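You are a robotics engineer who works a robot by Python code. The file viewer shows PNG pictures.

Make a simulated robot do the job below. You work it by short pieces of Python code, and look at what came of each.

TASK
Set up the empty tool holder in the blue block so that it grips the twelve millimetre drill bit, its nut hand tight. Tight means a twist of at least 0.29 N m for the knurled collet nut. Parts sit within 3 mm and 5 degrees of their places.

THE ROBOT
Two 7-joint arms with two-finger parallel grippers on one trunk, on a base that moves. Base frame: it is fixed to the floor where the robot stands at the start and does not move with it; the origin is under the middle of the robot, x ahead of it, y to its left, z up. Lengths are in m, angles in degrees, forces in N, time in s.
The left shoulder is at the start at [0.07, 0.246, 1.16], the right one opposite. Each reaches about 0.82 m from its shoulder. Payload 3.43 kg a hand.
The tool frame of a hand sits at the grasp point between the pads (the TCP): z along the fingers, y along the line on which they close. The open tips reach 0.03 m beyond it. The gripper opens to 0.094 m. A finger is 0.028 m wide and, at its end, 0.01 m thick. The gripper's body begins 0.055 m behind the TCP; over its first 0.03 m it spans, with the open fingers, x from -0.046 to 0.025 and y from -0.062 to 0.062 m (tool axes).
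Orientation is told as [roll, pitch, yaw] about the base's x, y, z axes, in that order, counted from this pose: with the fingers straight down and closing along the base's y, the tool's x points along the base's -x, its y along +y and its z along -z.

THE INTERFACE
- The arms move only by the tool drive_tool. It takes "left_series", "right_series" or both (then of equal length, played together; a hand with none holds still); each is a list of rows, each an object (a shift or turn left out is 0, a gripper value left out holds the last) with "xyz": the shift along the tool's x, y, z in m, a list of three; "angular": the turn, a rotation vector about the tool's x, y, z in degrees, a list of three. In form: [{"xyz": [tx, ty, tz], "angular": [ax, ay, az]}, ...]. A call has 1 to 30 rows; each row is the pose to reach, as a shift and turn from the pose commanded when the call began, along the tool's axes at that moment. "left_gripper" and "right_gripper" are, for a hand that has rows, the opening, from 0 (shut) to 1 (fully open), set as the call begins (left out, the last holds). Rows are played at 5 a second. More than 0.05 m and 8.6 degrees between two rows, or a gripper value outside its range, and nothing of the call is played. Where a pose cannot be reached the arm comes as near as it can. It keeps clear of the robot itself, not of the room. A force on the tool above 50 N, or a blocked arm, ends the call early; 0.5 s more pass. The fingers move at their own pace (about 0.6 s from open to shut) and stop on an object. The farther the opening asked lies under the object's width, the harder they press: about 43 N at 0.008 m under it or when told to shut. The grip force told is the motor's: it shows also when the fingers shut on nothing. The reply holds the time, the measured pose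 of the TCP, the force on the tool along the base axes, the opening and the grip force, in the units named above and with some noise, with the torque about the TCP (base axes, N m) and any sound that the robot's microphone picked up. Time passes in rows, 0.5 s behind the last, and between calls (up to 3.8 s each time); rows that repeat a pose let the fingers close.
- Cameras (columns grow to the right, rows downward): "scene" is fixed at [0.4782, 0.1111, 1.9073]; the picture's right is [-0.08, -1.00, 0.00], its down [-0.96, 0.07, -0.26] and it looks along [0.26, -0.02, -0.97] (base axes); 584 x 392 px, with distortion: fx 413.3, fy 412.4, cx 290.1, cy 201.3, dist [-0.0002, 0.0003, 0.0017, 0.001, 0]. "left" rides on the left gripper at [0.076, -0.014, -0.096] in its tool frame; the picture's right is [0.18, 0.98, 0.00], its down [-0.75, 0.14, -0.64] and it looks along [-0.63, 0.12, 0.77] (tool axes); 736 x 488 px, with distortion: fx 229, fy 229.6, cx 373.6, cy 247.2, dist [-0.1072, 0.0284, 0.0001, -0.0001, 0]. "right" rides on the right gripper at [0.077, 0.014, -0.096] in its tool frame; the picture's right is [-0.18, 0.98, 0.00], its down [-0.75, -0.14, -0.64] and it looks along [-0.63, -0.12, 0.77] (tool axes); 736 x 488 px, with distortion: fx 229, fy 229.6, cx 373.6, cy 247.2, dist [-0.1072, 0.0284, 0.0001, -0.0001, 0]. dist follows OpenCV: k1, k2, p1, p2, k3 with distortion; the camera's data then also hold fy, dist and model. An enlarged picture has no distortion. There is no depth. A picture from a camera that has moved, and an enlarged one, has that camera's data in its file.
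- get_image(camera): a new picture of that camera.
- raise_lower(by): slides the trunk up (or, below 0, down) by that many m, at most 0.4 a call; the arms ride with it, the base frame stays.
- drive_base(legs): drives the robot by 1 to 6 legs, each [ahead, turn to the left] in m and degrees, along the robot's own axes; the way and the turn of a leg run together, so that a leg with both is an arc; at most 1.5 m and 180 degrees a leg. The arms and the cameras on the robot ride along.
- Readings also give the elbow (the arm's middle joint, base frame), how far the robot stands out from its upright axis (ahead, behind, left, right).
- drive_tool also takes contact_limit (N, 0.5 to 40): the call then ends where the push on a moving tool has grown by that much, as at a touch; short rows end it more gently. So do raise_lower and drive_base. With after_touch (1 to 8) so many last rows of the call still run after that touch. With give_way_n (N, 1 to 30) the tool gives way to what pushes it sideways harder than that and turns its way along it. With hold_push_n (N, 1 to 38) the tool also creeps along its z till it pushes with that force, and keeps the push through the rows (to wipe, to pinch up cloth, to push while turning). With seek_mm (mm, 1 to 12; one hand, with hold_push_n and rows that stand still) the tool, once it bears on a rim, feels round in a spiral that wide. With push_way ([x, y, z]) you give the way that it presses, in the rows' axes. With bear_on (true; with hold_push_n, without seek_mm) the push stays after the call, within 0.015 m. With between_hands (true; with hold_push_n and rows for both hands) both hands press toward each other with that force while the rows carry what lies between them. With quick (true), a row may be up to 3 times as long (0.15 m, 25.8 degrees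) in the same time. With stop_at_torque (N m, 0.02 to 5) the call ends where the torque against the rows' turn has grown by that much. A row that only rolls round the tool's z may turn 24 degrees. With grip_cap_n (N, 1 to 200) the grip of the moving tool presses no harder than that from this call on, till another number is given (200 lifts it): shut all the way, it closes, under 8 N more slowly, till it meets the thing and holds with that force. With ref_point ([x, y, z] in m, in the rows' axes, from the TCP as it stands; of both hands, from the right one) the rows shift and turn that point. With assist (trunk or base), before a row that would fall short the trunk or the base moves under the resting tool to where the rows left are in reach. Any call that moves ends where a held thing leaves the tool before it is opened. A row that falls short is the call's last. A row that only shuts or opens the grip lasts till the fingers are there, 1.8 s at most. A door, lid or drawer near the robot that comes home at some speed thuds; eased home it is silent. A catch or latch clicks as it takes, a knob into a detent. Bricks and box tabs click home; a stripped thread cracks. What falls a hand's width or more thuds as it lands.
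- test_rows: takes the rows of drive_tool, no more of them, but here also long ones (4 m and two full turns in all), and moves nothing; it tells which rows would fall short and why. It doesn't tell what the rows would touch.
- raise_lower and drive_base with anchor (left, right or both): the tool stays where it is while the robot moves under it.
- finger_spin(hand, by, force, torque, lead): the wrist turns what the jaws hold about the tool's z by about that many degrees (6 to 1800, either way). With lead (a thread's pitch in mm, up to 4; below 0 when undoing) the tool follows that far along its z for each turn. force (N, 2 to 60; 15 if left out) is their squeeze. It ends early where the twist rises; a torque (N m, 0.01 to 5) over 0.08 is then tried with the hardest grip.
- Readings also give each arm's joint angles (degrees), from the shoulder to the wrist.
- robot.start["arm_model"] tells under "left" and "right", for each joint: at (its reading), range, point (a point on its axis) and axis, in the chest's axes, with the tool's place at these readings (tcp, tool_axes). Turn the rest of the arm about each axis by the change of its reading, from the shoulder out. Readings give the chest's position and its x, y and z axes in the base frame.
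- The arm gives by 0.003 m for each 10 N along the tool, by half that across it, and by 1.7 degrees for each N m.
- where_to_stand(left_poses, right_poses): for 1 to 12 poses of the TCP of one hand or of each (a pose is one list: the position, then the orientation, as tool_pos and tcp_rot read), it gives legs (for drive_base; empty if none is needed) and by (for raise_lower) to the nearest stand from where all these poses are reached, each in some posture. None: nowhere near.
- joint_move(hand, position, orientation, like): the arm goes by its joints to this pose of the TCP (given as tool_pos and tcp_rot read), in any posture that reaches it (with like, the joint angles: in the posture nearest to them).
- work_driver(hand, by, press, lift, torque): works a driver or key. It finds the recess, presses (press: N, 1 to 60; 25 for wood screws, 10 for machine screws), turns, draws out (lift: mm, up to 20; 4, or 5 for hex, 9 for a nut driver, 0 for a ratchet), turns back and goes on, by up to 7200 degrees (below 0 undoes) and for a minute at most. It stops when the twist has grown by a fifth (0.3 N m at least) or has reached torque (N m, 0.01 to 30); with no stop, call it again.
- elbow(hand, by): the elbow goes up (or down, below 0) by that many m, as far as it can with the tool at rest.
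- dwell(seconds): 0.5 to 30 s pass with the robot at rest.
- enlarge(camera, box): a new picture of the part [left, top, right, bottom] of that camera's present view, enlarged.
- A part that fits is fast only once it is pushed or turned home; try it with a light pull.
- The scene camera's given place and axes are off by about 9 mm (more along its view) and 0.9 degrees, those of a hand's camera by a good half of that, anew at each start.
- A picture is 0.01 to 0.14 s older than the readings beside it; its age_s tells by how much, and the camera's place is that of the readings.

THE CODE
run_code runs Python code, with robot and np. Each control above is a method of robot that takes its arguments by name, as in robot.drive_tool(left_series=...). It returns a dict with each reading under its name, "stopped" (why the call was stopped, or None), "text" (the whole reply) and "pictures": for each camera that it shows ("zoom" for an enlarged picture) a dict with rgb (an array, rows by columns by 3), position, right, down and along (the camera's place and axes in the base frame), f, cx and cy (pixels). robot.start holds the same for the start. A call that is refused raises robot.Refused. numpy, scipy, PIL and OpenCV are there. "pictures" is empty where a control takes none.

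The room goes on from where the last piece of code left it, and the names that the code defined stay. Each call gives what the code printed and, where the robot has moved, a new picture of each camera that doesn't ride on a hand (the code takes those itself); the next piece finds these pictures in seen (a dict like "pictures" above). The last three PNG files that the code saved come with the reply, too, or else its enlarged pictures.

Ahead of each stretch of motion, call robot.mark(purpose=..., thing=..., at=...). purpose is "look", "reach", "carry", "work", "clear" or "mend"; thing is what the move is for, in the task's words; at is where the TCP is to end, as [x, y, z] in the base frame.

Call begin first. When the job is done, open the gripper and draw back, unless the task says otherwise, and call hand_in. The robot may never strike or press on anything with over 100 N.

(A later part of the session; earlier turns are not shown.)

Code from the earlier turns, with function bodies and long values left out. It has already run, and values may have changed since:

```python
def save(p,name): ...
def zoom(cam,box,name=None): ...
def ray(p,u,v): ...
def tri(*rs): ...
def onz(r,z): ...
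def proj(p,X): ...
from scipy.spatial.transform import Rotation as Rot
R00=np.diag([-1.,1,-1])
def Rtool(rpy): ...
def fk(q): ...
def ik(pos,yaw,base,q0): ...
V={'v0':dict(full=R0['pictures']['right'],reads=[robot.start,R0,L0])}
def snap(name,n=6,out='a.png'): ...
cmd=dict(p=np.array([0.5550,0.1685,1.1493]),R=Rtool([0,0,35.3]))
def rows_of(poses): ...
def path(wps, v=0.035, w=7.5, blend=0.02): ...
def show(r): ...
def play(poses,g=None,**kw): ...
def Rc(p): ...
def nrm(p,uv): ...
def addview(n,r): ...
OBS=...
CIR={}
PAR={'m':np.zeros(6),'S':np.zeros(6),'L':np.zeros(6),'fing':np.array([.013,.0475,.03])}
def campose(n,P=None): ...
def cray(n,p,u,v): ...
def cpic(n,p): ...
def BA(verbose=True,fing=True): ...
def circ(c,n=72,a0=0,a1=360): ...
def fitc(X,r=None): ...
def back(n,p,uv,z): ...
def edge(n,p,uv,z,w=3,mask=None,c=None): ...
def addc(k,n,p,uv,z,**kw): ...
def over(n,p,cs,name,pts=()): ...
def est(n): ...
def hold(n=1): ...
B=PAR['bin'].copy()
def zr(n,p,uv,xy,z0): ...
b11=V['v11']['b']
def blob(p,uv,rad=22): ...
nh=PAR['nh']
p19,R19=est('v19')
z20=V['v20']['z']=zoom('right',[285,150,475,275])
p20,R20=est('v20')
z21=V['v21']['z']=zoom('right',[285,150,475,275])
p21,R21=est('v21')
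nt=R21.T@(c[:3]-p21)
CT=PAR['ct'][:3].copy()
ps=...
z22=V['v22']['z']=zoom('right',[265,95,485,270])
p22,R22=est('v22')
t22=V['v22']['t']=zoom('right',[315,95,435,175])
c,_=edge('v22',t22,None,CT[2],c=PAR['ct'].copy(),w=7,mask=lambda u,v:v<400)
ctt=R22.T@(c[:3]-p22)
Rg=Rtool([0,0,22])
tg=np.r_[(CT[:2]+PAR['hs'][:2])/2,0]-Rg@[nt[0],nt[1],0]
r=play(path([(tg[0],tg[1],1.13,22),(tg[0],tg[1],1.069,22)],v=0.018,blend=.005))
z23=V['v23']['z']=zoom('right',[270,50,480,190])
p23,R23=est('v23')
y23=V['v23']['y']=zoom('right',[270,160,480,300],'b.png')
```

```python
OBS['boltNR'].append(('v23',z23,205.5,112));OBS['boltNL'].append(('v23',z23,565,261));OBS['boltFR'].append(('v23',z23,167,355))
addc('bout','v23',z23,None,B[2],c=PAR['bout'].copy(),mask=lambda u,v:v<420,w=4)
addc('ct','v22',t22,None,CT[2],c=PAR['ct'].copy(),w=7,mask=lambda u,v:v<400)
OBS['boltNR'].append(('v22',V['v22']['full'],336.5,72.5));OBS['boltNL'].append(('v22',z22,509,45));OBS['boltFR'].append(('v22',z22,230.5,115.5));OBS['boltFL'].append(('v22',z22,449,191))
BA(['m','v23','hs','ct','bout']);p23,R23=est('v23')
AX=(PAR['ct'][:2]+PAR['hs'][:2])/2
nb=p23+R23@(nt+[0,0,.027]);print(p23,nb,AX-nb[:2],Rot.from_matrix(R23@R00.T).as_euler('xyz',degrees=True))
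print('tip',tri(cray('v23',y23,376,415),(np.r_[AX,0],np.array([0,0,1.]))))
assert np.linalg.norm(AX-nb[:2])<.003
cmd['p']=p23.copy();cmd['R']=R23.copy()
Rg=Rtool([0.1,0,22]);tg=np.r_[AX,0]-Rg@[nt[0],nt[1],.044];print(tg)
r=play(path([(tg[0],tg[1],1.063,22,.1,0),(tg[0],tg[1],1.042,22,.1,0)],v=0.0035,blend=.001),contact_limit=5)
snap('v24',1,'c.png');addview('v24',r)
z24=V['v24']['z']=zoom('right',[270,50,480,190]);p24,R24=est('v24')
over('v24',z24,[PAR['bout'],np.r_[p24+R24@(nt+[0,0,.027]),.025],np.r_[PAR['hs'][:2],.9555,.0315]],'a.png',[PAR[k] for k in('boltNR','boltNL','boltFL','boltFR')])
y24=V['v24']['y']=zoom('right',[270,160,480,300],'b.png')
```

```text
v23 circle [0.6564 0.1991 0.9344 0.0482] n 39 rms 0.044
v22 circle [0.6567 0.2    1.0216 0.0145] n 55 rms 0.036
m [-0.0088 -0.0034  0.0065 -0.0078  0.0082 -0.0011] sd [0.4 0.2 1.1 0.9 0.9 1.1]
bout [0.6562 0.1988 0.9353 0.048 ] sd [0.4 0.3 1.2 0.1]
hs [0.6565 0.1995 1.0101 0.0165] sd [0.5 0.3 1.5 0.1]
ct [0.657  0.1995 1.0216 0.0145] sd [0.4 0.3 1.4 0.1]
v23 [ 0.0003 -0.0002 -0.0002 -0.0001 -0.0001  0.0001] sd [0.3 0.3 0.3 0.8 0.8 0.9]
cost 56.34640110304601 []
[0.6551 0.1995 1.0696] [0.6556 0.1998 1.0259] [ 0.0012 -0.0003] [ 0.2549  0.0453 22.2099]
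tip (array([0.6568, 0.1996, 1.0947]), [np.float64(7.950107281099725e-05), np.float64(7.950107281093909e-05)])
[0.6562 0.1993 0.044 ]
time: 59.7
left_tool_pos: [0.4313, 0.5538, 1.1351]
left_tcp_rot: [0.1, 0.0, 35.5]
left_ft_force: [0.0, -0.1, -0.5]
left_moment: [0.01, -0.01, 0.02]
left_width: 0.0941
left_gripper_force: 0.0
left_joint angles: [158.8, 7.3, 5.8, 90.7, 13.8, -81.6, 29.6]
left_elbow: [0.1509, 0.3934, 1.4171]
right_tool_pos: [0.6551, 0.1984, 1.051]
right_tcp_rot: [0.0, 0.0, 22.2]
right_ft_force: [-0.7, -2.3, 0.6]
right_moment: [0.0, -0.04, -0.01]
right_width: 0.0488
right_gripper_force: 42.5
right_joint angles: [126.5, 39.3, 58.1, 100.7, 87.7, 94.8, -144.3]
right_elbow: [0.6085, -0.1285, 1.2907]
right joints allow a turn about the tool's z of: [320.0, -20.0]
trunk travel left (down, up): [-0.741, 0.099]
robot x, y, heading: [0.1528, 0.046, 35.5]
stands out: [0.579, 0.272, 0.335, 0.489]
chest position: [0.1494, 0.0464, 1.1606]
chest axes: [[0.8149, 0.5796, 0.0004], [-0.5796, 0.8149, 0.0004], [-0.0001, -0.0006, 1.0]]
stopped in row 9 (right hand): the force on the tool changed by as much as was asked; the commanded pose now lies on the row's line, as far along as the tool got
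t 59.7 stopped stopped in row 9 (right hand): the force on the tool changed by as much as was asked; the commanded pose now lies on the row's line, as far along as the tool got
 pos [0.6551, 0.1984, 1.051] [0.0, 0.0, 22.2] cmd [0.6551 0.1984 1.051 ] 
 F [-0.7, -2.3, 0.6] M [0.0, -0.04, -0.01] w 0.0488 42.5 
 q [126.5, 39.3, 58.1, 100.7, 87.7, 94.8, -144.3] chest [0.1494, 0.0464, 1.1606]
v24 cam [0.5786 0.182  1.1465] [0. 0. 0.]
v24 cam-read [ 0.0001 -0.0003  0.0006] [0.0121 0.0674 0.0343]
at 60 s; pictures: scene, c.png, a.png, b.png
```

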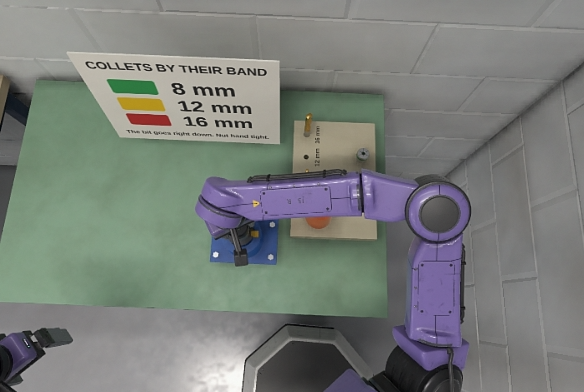

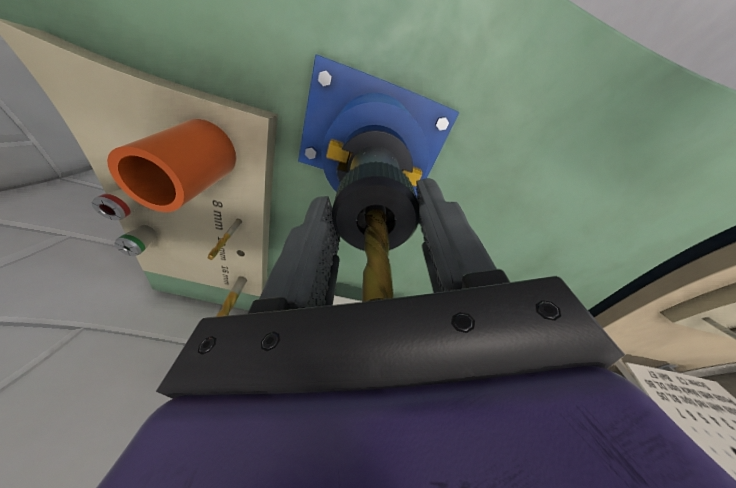

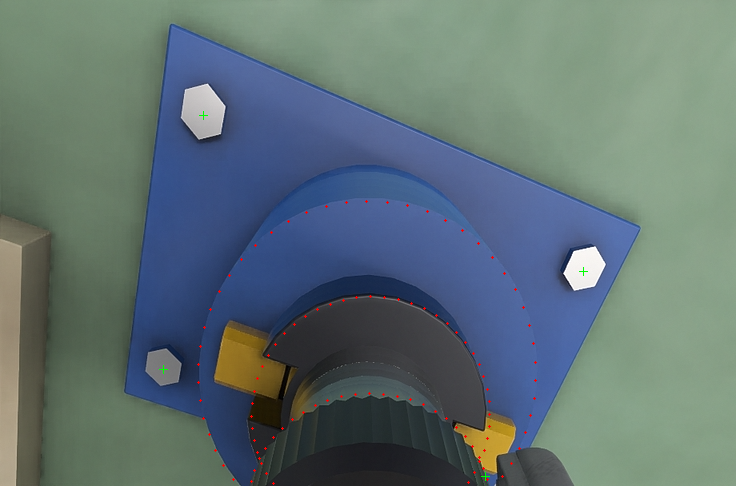

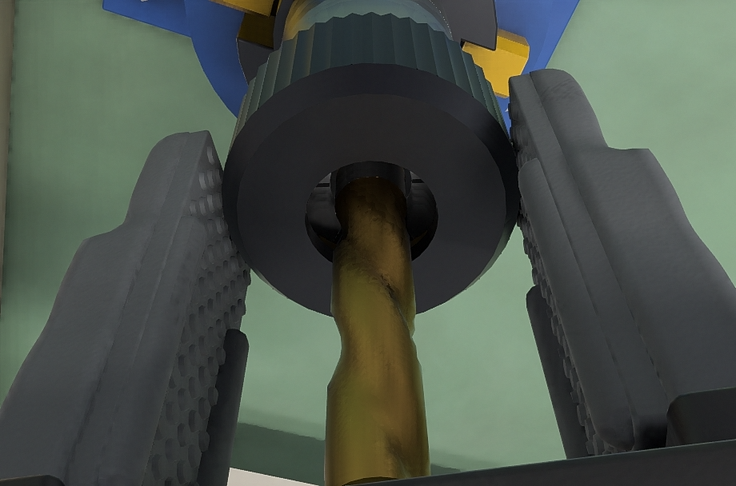

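```python
OBS['boltNR'].append(('v24',z24,203,111));OBS['boltNL'].append(('v24',z24,584,268.5));OBS['boltFR'].append(('v24',z24,163,367))
addc('bout','v24',z24,None,B[2],c=PAR['bout'].copy(),mask=lambda u,v:v<420,w=5)
for n,p in(('v23',z23),('v24',z24),('v11',b11)): addc('fl',n,p,None,.9555,c=np.r_[AX,.9555,.0315],mask=lambda u,v:v<400,w=4)
BA(['m','v24','hs','ct','fl','bout']);p24,R24=est('v24')
AX=(PAR['ct'][:2]+PAR['hs'][:2])/2
nb=p24+R24@(nt+[0,0,.027]);print(p24,nb,AX-nb[:2],Rot.from_matrix(R24@R00.T).as_euler('xyz',degrees=True))
c,_=edge('v24',y24,None,(p24+R24@nt)[2],c=np.r_[p24+R24@nt,.011],w=4);print(R24.T@(c[:3]-p24))
rows=[dict(xyz=[0,0,0.0015*a/360],angular=[0,0,a]) for a in [8,22]+list(range(40,301,20))]
print(robot.test_rows(right_series=rows)['text'])
```

```text
v24 circle [0.6559 0.199  0.9344 0.0482] n 36 rms 0.051
v23 circle [0.6574 0.1999 0.9555 0.0316] n 30 rms 0.072
v24 circle [0.6567 0.1986 0.9555 0.0317] n 26 rms 0.058
v11 circle [0.6569 0.1992 0.9555 0.0314] n 41 rms 0.123
m [-0.0088 -0.0034  0.0066 -0.0073  0.0082 -0.0013] sd [0.4 0.2 1.1 0.9 0.8 1.1]
bout [0.6561 0.1987 0.9352 0.048 ] sd [0.4 0.3 1.2 0.1]
hs [0.6565 0.1995 1.0103 0.0165] sd [0.5 0.3 1.5 0.1]
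ct [0.657  0.1995 1.0215 0.0145] sd [0.4 0.3 1.4 0.1]
fl [0.6569 0.1992 0.956  0.0314] sd [0.4 0.3 1.3 0.1]
v24 [ 0.0004  0.0003  0.0005 -0.0015 -0.0004  0.0001] sd [0.2 0.3 0.4 1.1 0.8 0.8]
cost 104.86738608273967 []
[0.6555 0.1985 1.0512] [0.6561 0.1986 1.0075] [0.0006 0.0009] [-0.0939  0.0441 22.1891]
v24 circle [0.6561 0.1985 1.0345 0.0109] n 65 rms 0.037
[-0.0005 -0.0002  0.0167]
every row is in reach
at 60 s; pictures: scene
```

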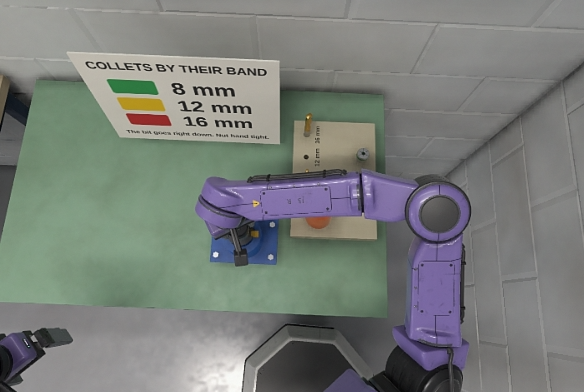

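```python
del CIR['fl'],PAR['fl']
robot.mark(purpose='work',thing='knurled collet nut',at=[AX[0],AX[1],1.043])
rows=[dict(xyz=[0,0,0],angular=[0,0,a]) for a in [8,22]+list(range(40,301,20))]
r=robot.drive_tool(right_series=rows,hold_push_n=4,stop_at_torque=0.25);print(r['text'])
def look(n,r):
    snap(n,1,'c.png');addview(n,r)
    z=V[n]['z']=zoom('right',[260,35,490,190]);p,Rm=est(n)
    c,_=edge(n,z,None,PAR['bout'][2],c=PAR['bout'].copy(),w=7,mask=lambda u,v:v<420)
    over(n,z,[PAR['bout'],np.r_[p+Rm@(nt+[0,0,.027]),.025]],'a.png',[PAR[k] for k in('boltNR','boltNL','boltFL','boltFR')])
    y=V[n]['y']=zoom('right',[270,160,480,300]);over(n,y,[np.r_[p+Rm@nt,.011],np.r_[p+Rm@(nt+[0,0,.004]),.025]],'b.png')
    print('tool',p,'corrected',p+PAR['bout'][:3]-c[:3])
look('v25',r)
```

```text
time: 63.5
left_tool_pos: [0.4313, 0.5539, 1.1352]
left_tcp_rot: [0.1, 0.0, 35.5]
left_ft_force: [0.2, 0.2, -0.9]
left_moment: [0.0, 0.01, 0.0]
left_width: 0.0941
left_gripper_force: 0.2
left_joint angles: [158.8, 7.3, 5.8, 90.7, 13.8, -81.6, 29.6]
left_elbow: [0.1509, 0.3934, 1.4171]
right_tool_pos: [0.6568, 0.1983, 1.0498]
right_tcp_rot: [0.0, 0.1, 81.6]
right_ft_force: [-0.8, -3.0, 0.7]
right_moment: [-0.01, 0.0, 0.03]
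right_width: 0.0488
right_gripper_force: 42.9
right_joint angles: [122.7, 40.9, 62.6, 100.7, 83.2, 98.1, 155.9]
right_elbow: [0.6163, -0.1313, 1.2748]
right joints allow a turn about the tool's z of: [20.0, -320.0]
trunk travel left (down, up): [-0.741, 0.099]
robot x, y, heading: [0.1527, 0.046, 35.5]
stands out: [0.579, 0.272, 0.335, 0.494]
chest position: [0.1495, 0.0465, 1.1607]
chest axes: [[0.8148, 0.5798, 0.0003], [-0.5798, 0.8148, 0.0004], [0.0, -0.0005, 1.0]]
v25 cam [0.63   0.1238 1.1449] [0. 0. 0.]
v25 cam-read [0.0008 0.0018 0.0011] [-0.0383  0.0342 -0.081 ]
v25 circle [0.656  0.1989 0.9352 0.0479] n 38 rms 0.051
tool [0.6558 0.198  1.0493] corrected [0.656  0.1979 1.0493]
at 63 s; pictures: scene, c.png, a.png, b.png
```

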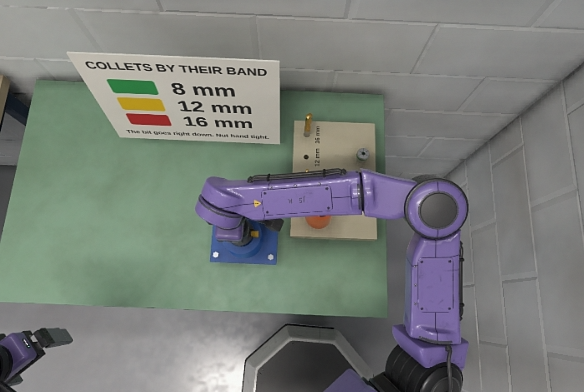

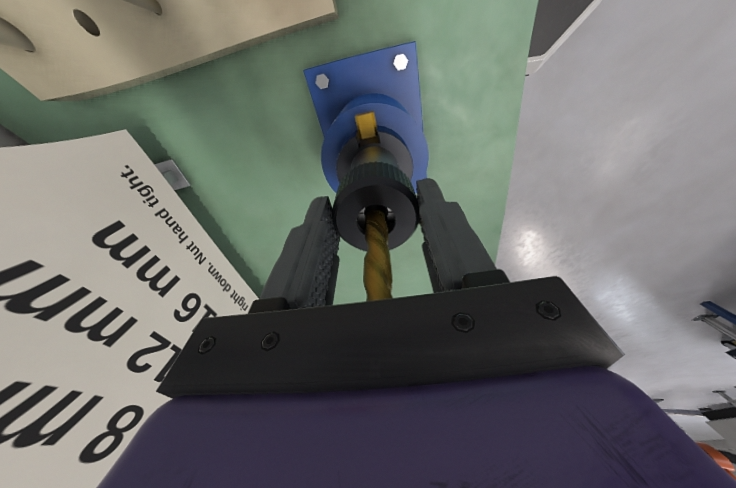

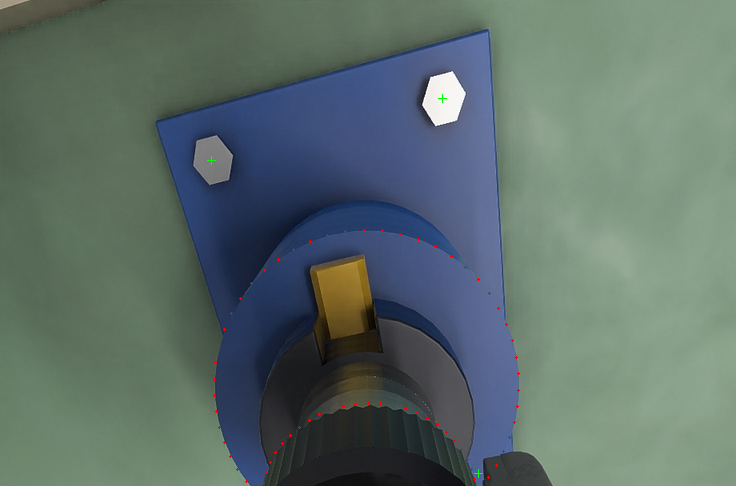

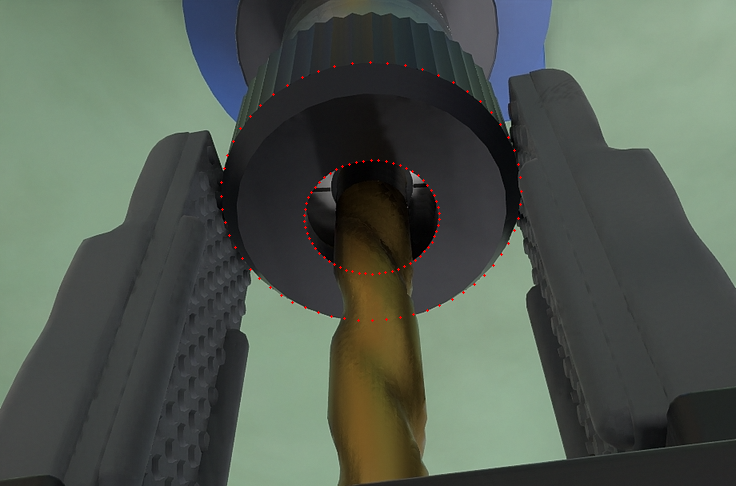

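```python
def brief(r): print(r['time'],r['right_tool_pos'],r['right_tcp_rot'],'F',r['right_ft_force'],'M',r['right_moment'],'w',r['right_width'],r['right_gripper_force'],'q7',r['right_joint angles'][6],r['stopped'],[l for l in r['text'].split('\n') if 'sound' in l or 'heard' in l or 'micro' in l])
ANG=[10,30]+list(np.linspace(30,290,13)[1:])+[305]
def backstroke(ang=ANG,shift=(0,0,0)):
    rows=[dict(xyz=list(shift))]+[dict(xyz=list(shift),angular=[0,0,-float(a)]) for a in ang]
    r=robot.drive_tool(right_series=rows,right_gripper=0.64);brief(r);return r
def stroke(ang=ANG,tq=0.2,cap=15):
    rows=[dict(xyz=[0,0,0])]*3+[dict(xyz=[0,0,0.0015*a/360],angular=[0,0,float(a)]) for a in ang]
    r=robot.drive_tool(right_series=rows,right_gripper=0.0,grip_cap_n=cap,stop_at_torque=tq);brief(r);return r
r=backstroke();look('v26',r)
import shutil;shutil.copy('b.png','d.png')
```

```text
67.5 [0.6576, 0.1998, 1.0483] [0.1, -0.1, 27.2] F [-0.3, 0.0, -0.2] M [-0.02, 0.02, -0.01] w 0.0601 0.0 q7 -149.0 None []
v26 cam [0.5805 0.1752 1.1435] [0. 0. 0.]
v26 cam-read [ 0.0027 -0.0005  0.0007] [-0.0256  0.0397  0.0887]
v26 circle [0.6557 0.1986 0.9352 0.0481] n 35 rms 0.049
tool [0.6565 0.1989 1.0479] corrected [0.657  0.1991 1.0479]
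at 67 s; pictures: scene, a.png, b.png, d.png
```

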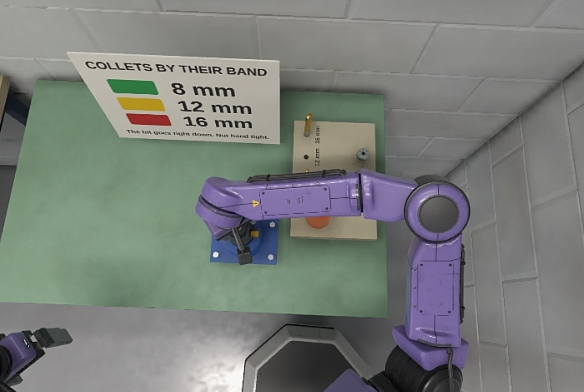

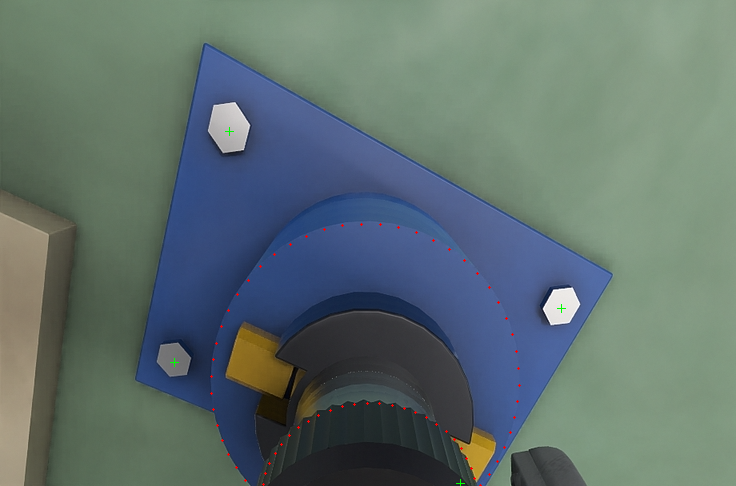

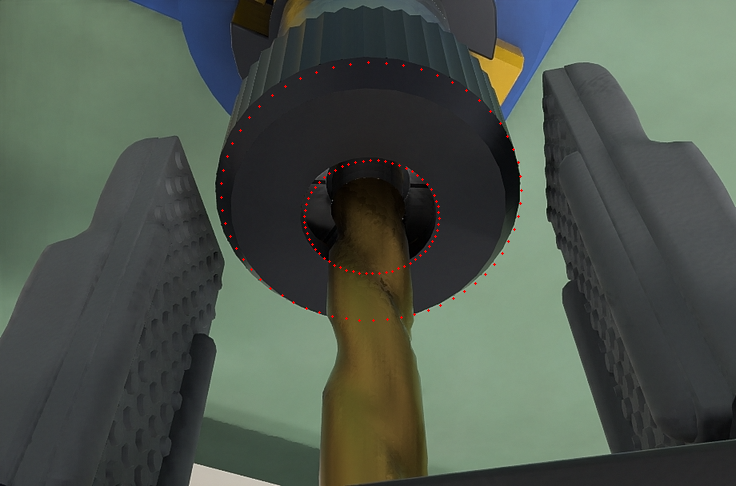

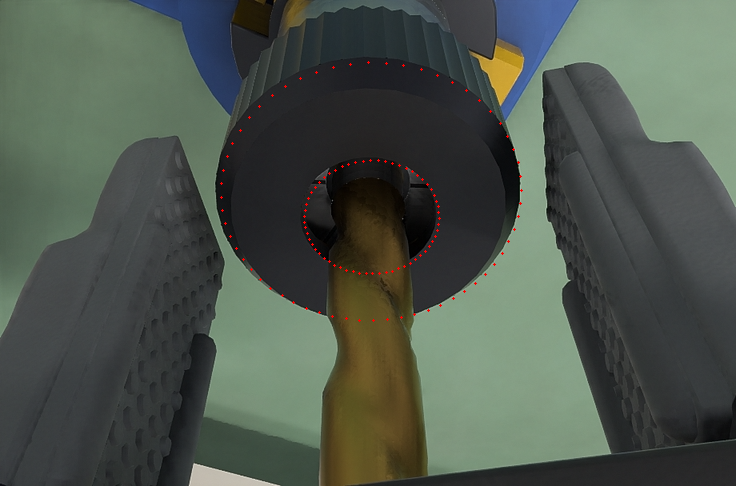

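```python
def nutpos(n):
    p,Rm=est(n);y=V[n]['y'];y2=dict(y);y2['rgb']=np.clip(y['rgb'].astype(float)*2.5,0,255)
    c0=np.r_[p+Rm@nt,.0109];c,_=edge(n,y2,None,c0[2],c=np.r_[c0[:3],.0219],w=8,mask=lambda u,v:v<240)
    o,_=campose(n);X=o+(c[:3]-o)*RF/c[3];return Rm.T@(X-p),c[3]
RF=.0219
print(nutpos('v25'));print(nutpos('v26'))
def stroke(ang=ANG,tq=0.2,cap=15,shift=(0,0,0)):
    s=np.array(shift,float)
    rows=[dict(xyz=s.tolist())]*3+[dict(xyz=(s+[0,0,0.0015*a/360]).tolist(),angular=[0,0,float(a)]) for a in ang]
    r=robot.drive_tool(right_series=rows,right_gripper=0.0,grip_cap_n=cap,stop_at_torque=tq);brief(r);return r
r=stroke(shift=(.0005,-.0005,-.001));look('v27',r);print(nutpos('v27'))
```

```text
v25 circle [0.6561 0.1986 1.0325 0.0219] n 50 rms 0.043
(array([-0.0005, -0.0002,  0.0166]), np.float64(0.02192909711847735))
v26 circle [0.6568 0.1984 1.0312 0.0223] n 42 rms 0.04
(array([ 0.0011, -0.0004,  0.0149]), np.float64(0.022282916583566775))
71.6 [0.6564, 0.1983, 1.0479] [0.1, 0.1, 82.1] F [-1.4, -0.4, 0.2] M [0.01, -0.01, 0.08] w 0.0498 12.6 q7 155.8 None []
v27 cam [0.6308 0.124  1.1439] [0. 0. 0.]
v27 cam-read [0.0001 0.0014 0.0001] [-0.1485 -0.1053  0.1531]
v27 circle [0.6556 0.1987 0.9352 0.0479] n 38 rms 0.059
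tool [0.6557 0.1983 1.0479] corrected [0.6563 0.1983 1.0479]
v27 circle [0.6558 0.1985 1.0311 0.0219] n 50 rms 0.051
(array([-0.0001, -0.0001,  0.0166]), np.float64(0.021932539829325633))
at 72 s; pictures: scene, c.png, a.png, b.png
```

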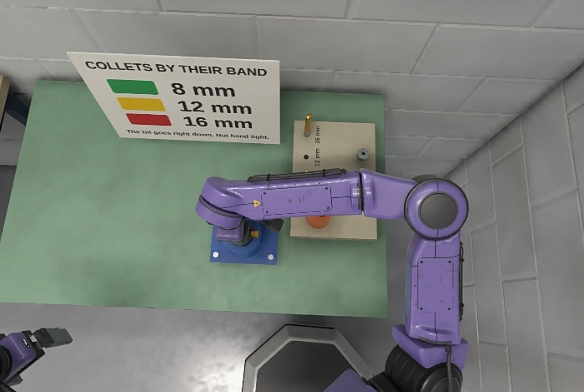

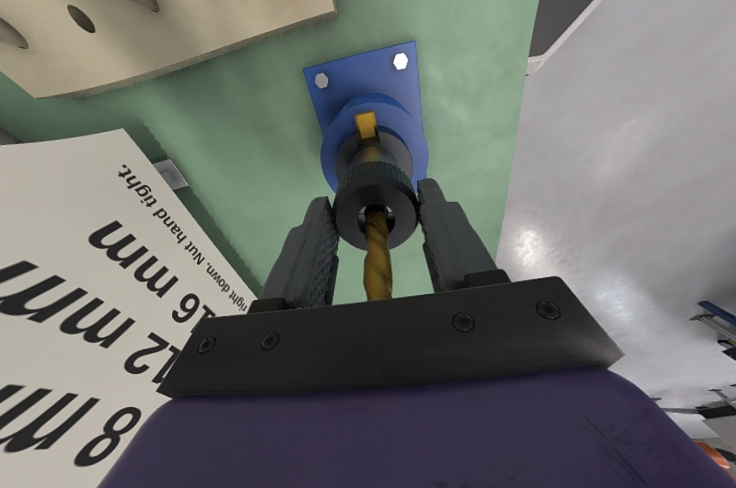

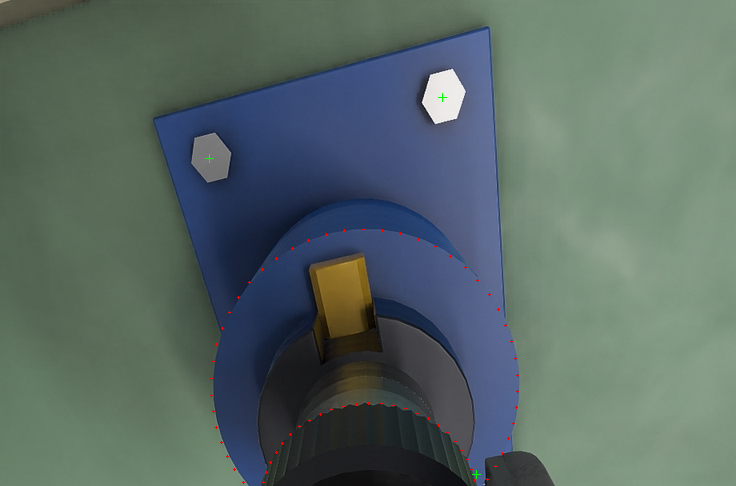

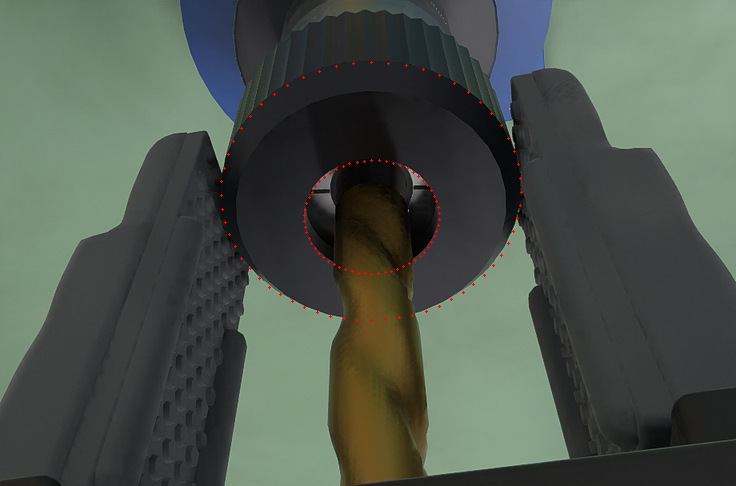

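```python
k=28
for i in range(3):
    r=backstroke()
    if r['stopped']:break
    r=stroke();n='v%d'%k;k+=1;look(n,r);print(nutpos(n))
    if r['stopped'] or r['right_moment'][2]>0.13 or abs(r['right_ft_force'][2])>4:break
print(r['text'])
```

```text
75.6 [0.6566, 0.1984, 1.0473] [-0.4, 0.0, 27.3] F [0.4, -0.2, 0.2] M [0.02, -0.02, 0.01] w 0.0599 0.0 q7 -149.0 None []
80.6 [0.6565, 0.1986, 1.0482] [-0.2, 0.2, 81.9] F [0.0, 0.0, 0.0] M [0.0, 0.03, 0.06] w 0.0494 12.0 q7 156.1 None []
v28 cam [0.6304 0.1238 1.1429] [0. 0. 0.]
v28 cam-read [0.0012 0.0013 0.0017] [-0.1581  0.1095 -0.0166]
v28 circle [0.6559 0.1984 0.9352 0.048 ] n 38 rms 0.06
tool [0.6558 0.1981 1.0473] corrected [0.656  0.1983 1.0473]
v28 circle [0.656  0.198  1.0306 0.0219] n 47 rms 0.042
(array([ 0.0001, -0.0001,  0.0166]), np.float64(0.02193256047606865))
84.5 [0.6567, 0.1988, 1.0484] [-0.1, -0.2, 27.2] F [0.0, -0.1, 0.0] M [0.0, 0.0, 0.01] w 0.0602 0.1 q7 -148.8 None []
89.5 [0.6571, 0.1998, 1.0449] [-0.1, -0.2, 81.9] F [-0.7, 2.7, -0.2] M [0.03, 0.0, 0.07] w 0.0497 13.5 q7 156.3 None []
v29 cam [0.6315 0.1253 1.1416] [0. 0. 0.]
v29 cam-read [ 0.0001  0.0007 -0.001 ] [-0.0019  0.0246  0.0224]
v29 circle [0.6566 0.1992 0.9352 0.0478] n 39 rms 0.053
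tool [0.6568 0.1998 1.0454] corrected [0.6563 0.1993 1.0454]
v29 circle [0.6569 0.1991 1.0286 0.0219] n 50 rms 0.043
(array([ 0.0007, -0.0002,  0.0168]), np.float64(0.02189094229852832))
93.5 [0.6557, 0.198, 1.0444] [0.0, -0.2, 27.1] F [0.1, 0.5, -0.2] M [0.03, 0.01, -0.01] w 0.0597 0.2 q7 -148.7 None []
98.5 [0.6565, 0.1993, 1.0432] [0.0, 0.0, 81.7] F [-0.6, 2.2, 0.5] M [0.03, 0.0, 0.05] w 0.0489 12.9 q7 156.4 None []
v30 cam [0.6311 0.1243 1.1392] [0. 0. 0.]
v30 cam-read [0.0011 0.0004 0.0002] [-0.0274  0.123  -0.0189]
v30 circle [0.656  0.1987 0.9352 0.0477] n 39 rms 0.058
tool [0.6562 0.1988 1.0431] corrected [0.6563 0.1988 1.0431]
v30 circle [0.6564 0.1988 1.0264 0.022 ] n 50 rms 0.038
(array([ 0.0002, -0.0002,  0.0164]), np.float64(0.021970326160668605))
time: 98.5
left_tool_pos: [0.4304, 0.5544, 1.1337]
left_tcp_rot: [0.0, 0.0, 35.5]
left_ft_force: [1.0, 0.0, -0.7]
left_moment: [0.01, -0.01, 0.04]
left_width: 0.0941
left_gripper_force: 0.0
left_joint angles: [158.8, 7.3, 5.8, 90.7, 13.8, -81.7, 29.6]
left_elbow: [0.1503, 0.3914, 1.4151]
right_tool_pos: [0.6565, 0.1993, 1.0432]
right_tcp_rot: [0.0, 0.0, 81.7]
right_ft_force: [-0.6, 2.2, 0.5]
right_moment: [0.03, 0.0, 0.05]
right_width: 0.0489
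right_gripper_force: 12.9
right_joint angles: [123.1, 40.8, 61.5, 101.0, 83.9, 96.7, 156.4]
right_elbow: [0.6147, -0.1334, 1.2786]
right joints allow a turn about the tool's z of: [20.0, -320.0]
trunk travel left (down, up): [-0.741, 0.099]
robot x, y, heading: [0.1528, 0.0461, 35.5]
stands out: [0.58, 0.272, 0.336, 0.493]
chest position: [0.1491, 0.0487, 1.1594]
chest axes: [[0.8147, 0.5799, -0.0004], [-0.5799, 0.8147, -0.0004], [0.0001, 0.0006, 1.0]]
at 98 s; pictures: scene, c.png, a.png, b.png
```

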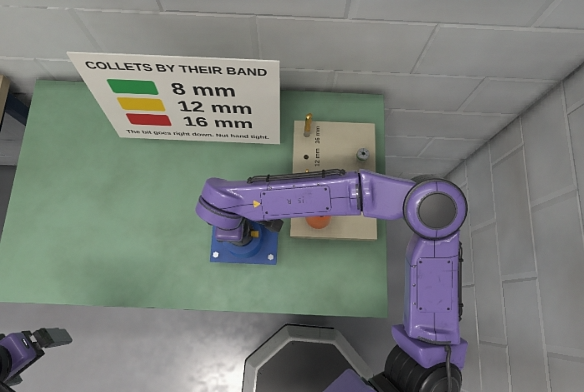

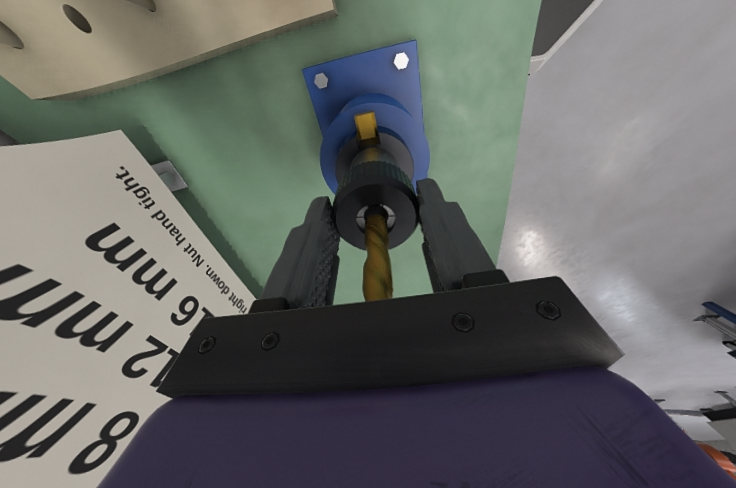

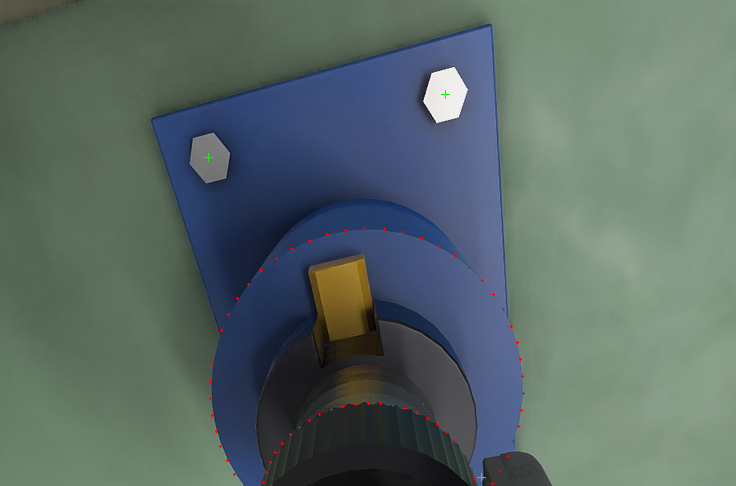

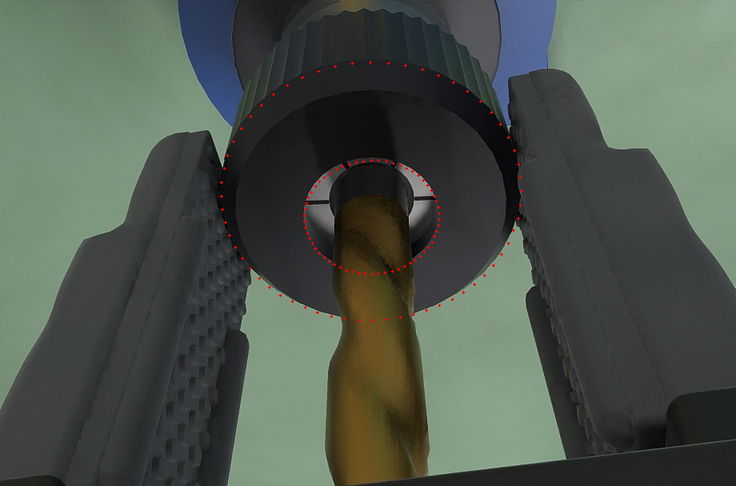

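```python
for i in range(2):
    r=backstroke()
    if r['stopped'] or r['right_ft_force'][2]>2.5:break
    r=stroke();n='v%d'%k;k+=1;look(n,r);print(nutpos(n))
    if r['stopped'] or r['right_moment'][2]>0.13 or abs(r['right_ft_force'][2])>4:break
print(r['text'])
```

```text
102.4 [0.6569, 0.1992, 1.0432] [0.3, -0.2, 27.1] F [0.4, -0.3, 0.2] M [-0.01, 0.04, 0.02] w 0.0599 0.1 q7 -148.6 None []
107.6 [0.6565, 0.1983, 1.0429] [0.1, 0.2, 86.6] F [-0.3, 0.1, -0.5] M [0.01, 0.0, -0.17] w 0.0496 11.6 q7 151.6 stopped in row 18 (right hand): the torque grew by the amount asked; the commanded pose is now the measured one []
v31 cam [0.6365 0.1224 1.1392] [0. 0. 0.]
v31 cam-read [ 0.0003  0.0016 -0.    ] [ 0.0009 -0.022   0.0469]
v31 circle [0.6559 0.1985 0.9352 0.0479] n 36 rms 0.052
tool [0.6557 0.1982 1.0429] corrected [0.656  0.1984 1.0429]
v31 circle [0.6558 0.1981 1.0262 0.0219] n 51 rms 0.043
(array([-0.    , -0.0002,  0.0168]), np.float64(0.021888039333735006))
time: 107.6
left_tool_pos: [0.431, 0.5536, 1.1346]
left_tcp_rot: [0.0, 0.0, 35.4]
left_ft_force: [0.3, -0.3, 0.6]
left_moment: [-0.06, 0.0, -0.02]
left_width: 0.0941
left_gripper_force: 0.1
left_joint angles: [158.8, 7.3, 5.8, 90.7, 13.8, -81.7, 29.6]
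left_elbow: [0.1503, 0.3914, 1.4151]
right_tool_pos: [0.6565, 0.1983, 1.0429]
right_tcp_rot: [0.1, 0.2, 86.6]
right_ft_force: [-0.3, 0.1, -0.5]
right_moment: [0.01, 0.0, -0.17]
right_width: 0.0496
right_gripper_force: 11.6
right_joint angles: [123.4, 40.5, 61.1, 100.9, 84.4, 96.4, 151.6]
right_elbow: [0.6128, -0.1328, 1.2782]
right joints allow a turn about the tool's z of: [20.0, -320.0]
trunk travel left (down, up): [-0.74, 0.1]
robot x, y, heading: [0.1528, 0.046, 35.5]
stands out: [0.58, 0.272, 0.335, 0.492]
chest position: [0.1494, 0.0471, 1.1594]
chest axes: [[0.8147, 0.5799, -0.0001], [-0.5799, 0.8147, 0.0], [0.0001, 0.0001, 1.0]]
stopped in row 18 (right hand): the torque grew by the amount asked; the commanded pose is now the measured one
at 108 s; pictures: scene, c.png, a.png, b.png
```

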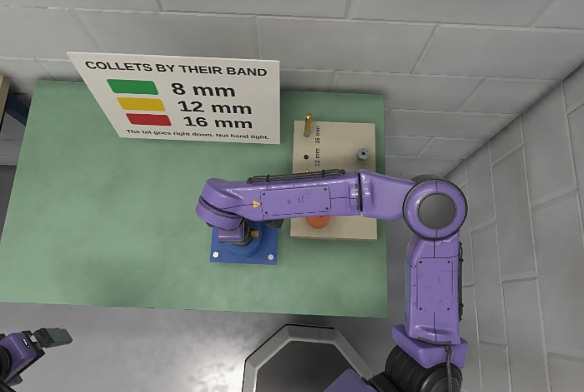

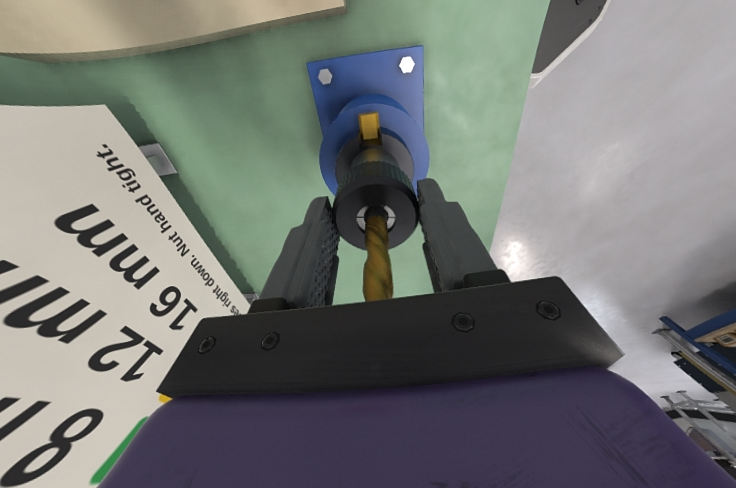

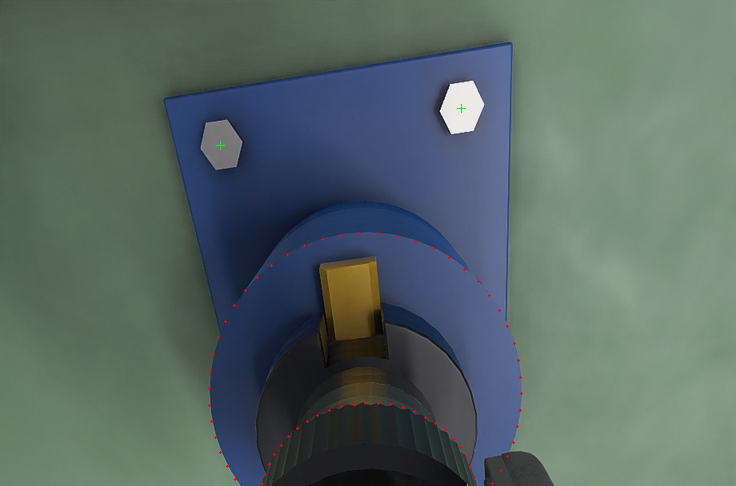

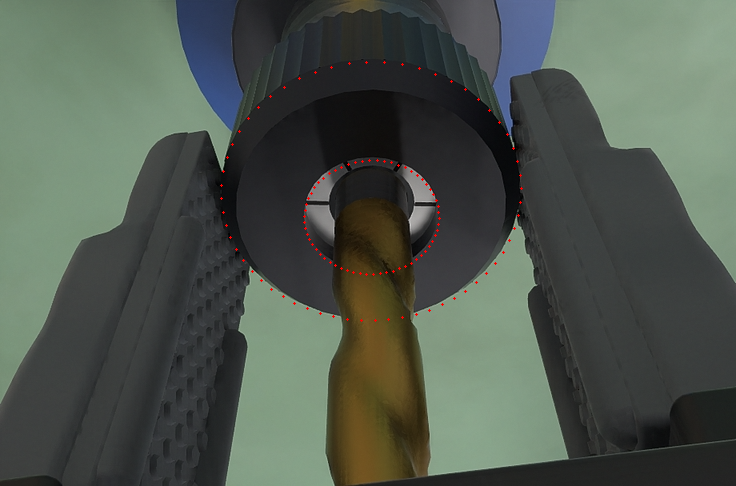

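```python
def tighten(angs,tq,pre=0,**kw):
    rows=[dict(xyz=[0,0,0])]*pre+[dict(xyz=[0,0,0.0015*a/360],angular=[0,0,float(a)]) for a in list(angs)+[angs[-1]]*2]
    r=robot.drive_tool(right_series=rows,stop_at_torque=tq,**kw);brief(r);return r
r=tighten([2,4,6,8,10,12,14],0.75,pre=1,right_gripper=0.0,grip_cap_n=200);print(r['text'])
look('v32',r)
```

```text
111.2 [0.6565, 0.1983, 1.0429] [0.2, 0.1, 74.1] F [-1.0, -0.7, 0.8] M [0.0, 0.01, 0.6] w 0.0489 41.5 q7 164.0 None []
time: 111.2
left_tool_pos: [0.4312, 0.5536, 1.1345]
left_tcp_rot: [0.0, 0.0, 35.4]
left_ft_force: [0.5, 0.2, 0.2]
left_mean force: [-0.03, 0.17, -0.57]
left_moment: [-0.04, 0.01, -0.01]
left_width: 0.0941
left_gripper_force: 0.0
left_joint angles: [158.8, 7.3, 5.8, 90.7, 13.8, -81.7, 29.6]
left_elbow: [0.1503, 0.3914, 1.4151]
right_tool_pos: [0.6565, 0.1983, 1.0429]
right_tcp_rot: [0.2, 0.1, 74.1]
right_ft_force: [-1.0, -0.7, 0.8]
right_mean force: [-0.91, -0.04, 0.11]
right_moment: [0.0, 0.01, 0.6]
right_width: 0.0489
right_gripper_force: 41.5
right_joint angles: [123.1, 40.6, 61.4, 100.9, 84.1, 96.6, 164.0]
right_elbow: [0.6128, -0.1328, 1.2782]
right joints allow a turn about the tool's z of: [10.0, -330.0]
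trunk travel left (down, up): [-0.74, 0.1]
robot x, y, heading: [0.1528, 0.046, 35.5]
stands out: [0.58, 0.272, 0.335, 0.492]
chest position: [0.1495, 0.0471, 1.1594]
chest axes: [[0.8148, 0.5798, -0.0002], [-0.5798, 0.8148, 0.0001], [0.0002, 0.0001, 1.0]]
v32 cam [0.62   0.1284 1.1398] [0. 0. 0.]
v32 cam-read [ 0.0005  0.0022 -0.0006] [ 0.1674  0.0891 -0.1234]
v32 circle [0.6555 0.1987 0.9352 0.0479] n 34 rms 0.057
tool [0.6554 0.1984 1.0432] corrected [0.656  0.1984 1.0432]
at 111 s; pictures: scene, c.png, a.png, b.png
```

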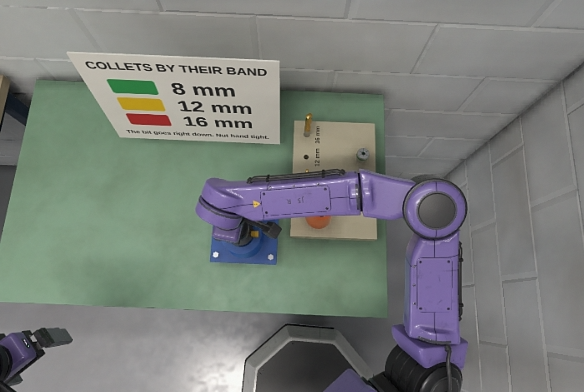

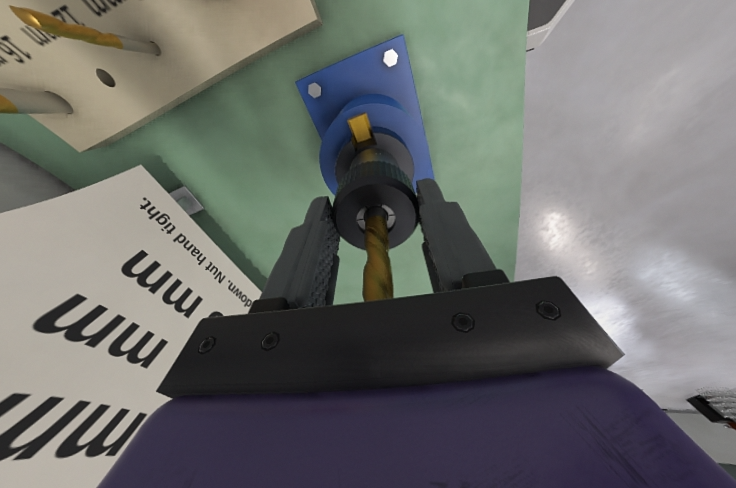

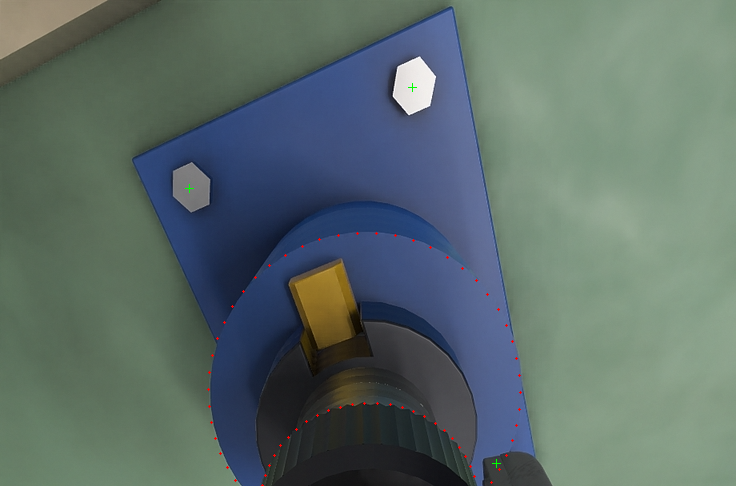

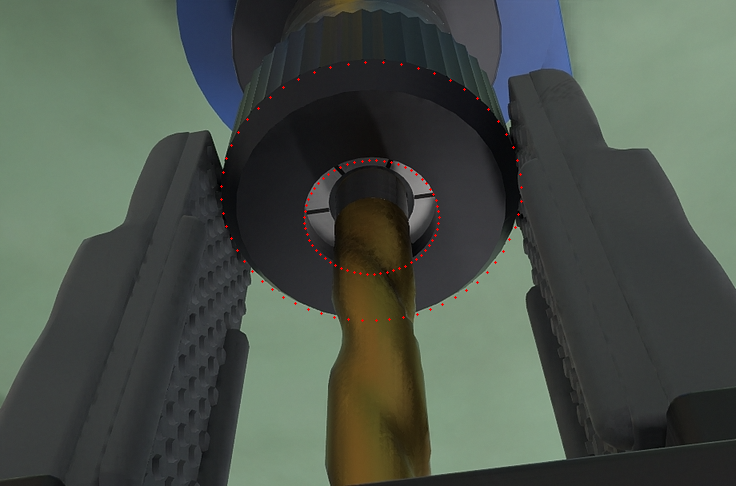

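```python
robot.mark(purpose='reach',thing='twelve millimetre drill bit',at=[0.656,0.1985,1.078])
rows=[dict(xyz=[0,0,0])]*3+[dict(xyz=[0,0,-z]) for z in (.006,.018,.03,.035)]
r=robot.drive_tool(right_series=rows,right_gripper=0.62);brief(r)
snap('v33',1,None);addview('v33',r);V['v33']['y']=zoom('right',[270,130,480,290],'a.png')
p,Rm=est('v33');y2=dict(V['v33']['y']);y2['rgb']=np.clip(y2['rgb'].astype(float)*2.5,0,255)
c,_=edge('v33',y2,None,1.0262,c=np.r_[.656,.1985,1.0262,.0219],w=6,mask=lambda u,v:v<200);off=Rm.T@(c[:3]-p);print(off)
```

```text
113.3 [0.6554, 0.2012, 1.0791] [0.1, 0.2, 73.2] F [-1.1, 0.0, -0.1] M [-0.04, -0.01, 0.02] w 0.0581 0.1 q7 161.7 None []
v33 cam [0.6188 0.1305 1.1745] [0. 0. 0.]
v33 cam-read [0.0017 0.0007 0.001 ] [-0.0688  0.0321  0.117 ]
v33 circle [0.6562 0.1998 1.0262 0.0232] n 20 rms 0.1
[ 0.0001 -0.0017  0.0524]
at 113 s; pictures: scene, a.png
```

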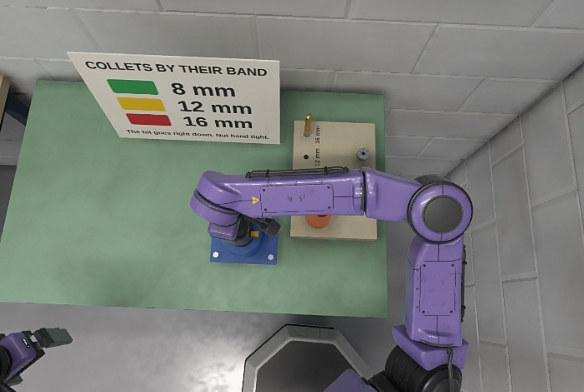

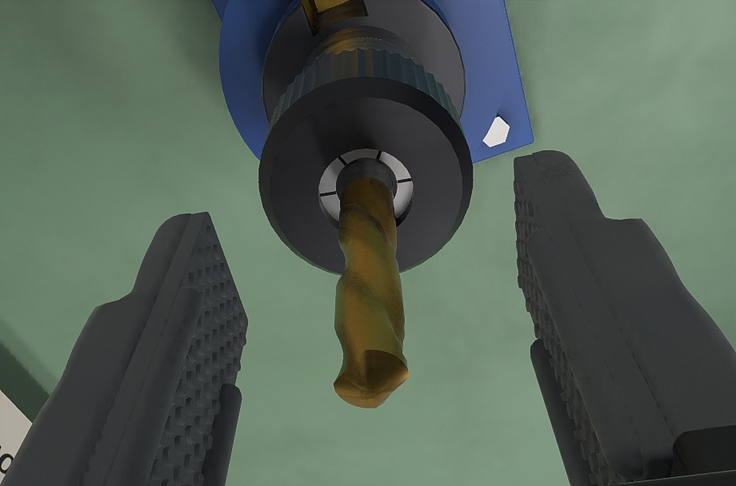

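```python
y33=V['v33']['y']
c,_=edge('v33',y33,[(318,192),(365,149),(413,188),(330,218),(404,216)],1.0262,w=3,mask=lambda u,v:v<215);off=Rm.T@(c[:3]-p);print(off)
tp=Rm.T@(back('v33',y33,[(371,380)],1.090)[0]-p);print(tp)
s=[0,float(np.clip((off[1]+tp[1])/2+.0002,-.002,.002)),0]
r=robot.drive_tool(right_series=[dict(xyz=s)]*5,right_gripper=0.0,grip_cap_n=20);brief(r);print(r.get('right_mean force'))
snap('v34',1,None);addview('v34',r);V['v34']['y']=zoom('right',[270,70,480,290],'a.png')
robot.mark(purpose='work',thing='twelve millimetre drill bit',at=[0.656,0.1985,1.080])
r=robot.drive_tool(right_series=[dict(xyz=[0,0,-z]) for z in(.0005,.001,.0015,.0015,.0015)]);brief(r);print(r.get('right_mean force'))
snap('v35',1,None);addview('v35',r);V['v35']['y']=zoom('right',[270,70,480,290],'b.png')
```

```text
v33 circle [0.6549 0.1994 1.0262 0.0109] n 49 rms 0.057
[ 0.0009 -0.0006  0.0524]
[ 0.0004 -0.0003 -0.0114]
116.8 [0.6554, 0.201, 1.0789] [0.2, 0.3, 73.2] F [0.7, -0.7, 0.3] M [-0.01, -0.01, 0.01] w 0.0115 18.3 q7 161.6 None []
[0.26, -0.34, 0.41]
v34 cam [0.619  0.1304 1.1743] [0. 0. 0.]
v34 cam-read [0.0017 0.0006 0.0011] [-0.0014  0.0116  0.1101]
117.9 [0.6574, 0.1997, 1.0791] [0.2, 0.3, 73.2] F [-0.4, 0.1, -0.8] M [0.03, 0.04, 0.02] w 0.0115 18.6 q7 161.4 None []
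[-0.25, 0.47, -1.43]
v35 cam [0.6202 0.1305 1.1765] [0. 0. 0.]
v35 cam-read [ 0.0005  0.0022 -0.0009] [-0.126   0.0107 -0.0402]
at 118 s; pictures: scene, a.png, b.png
```

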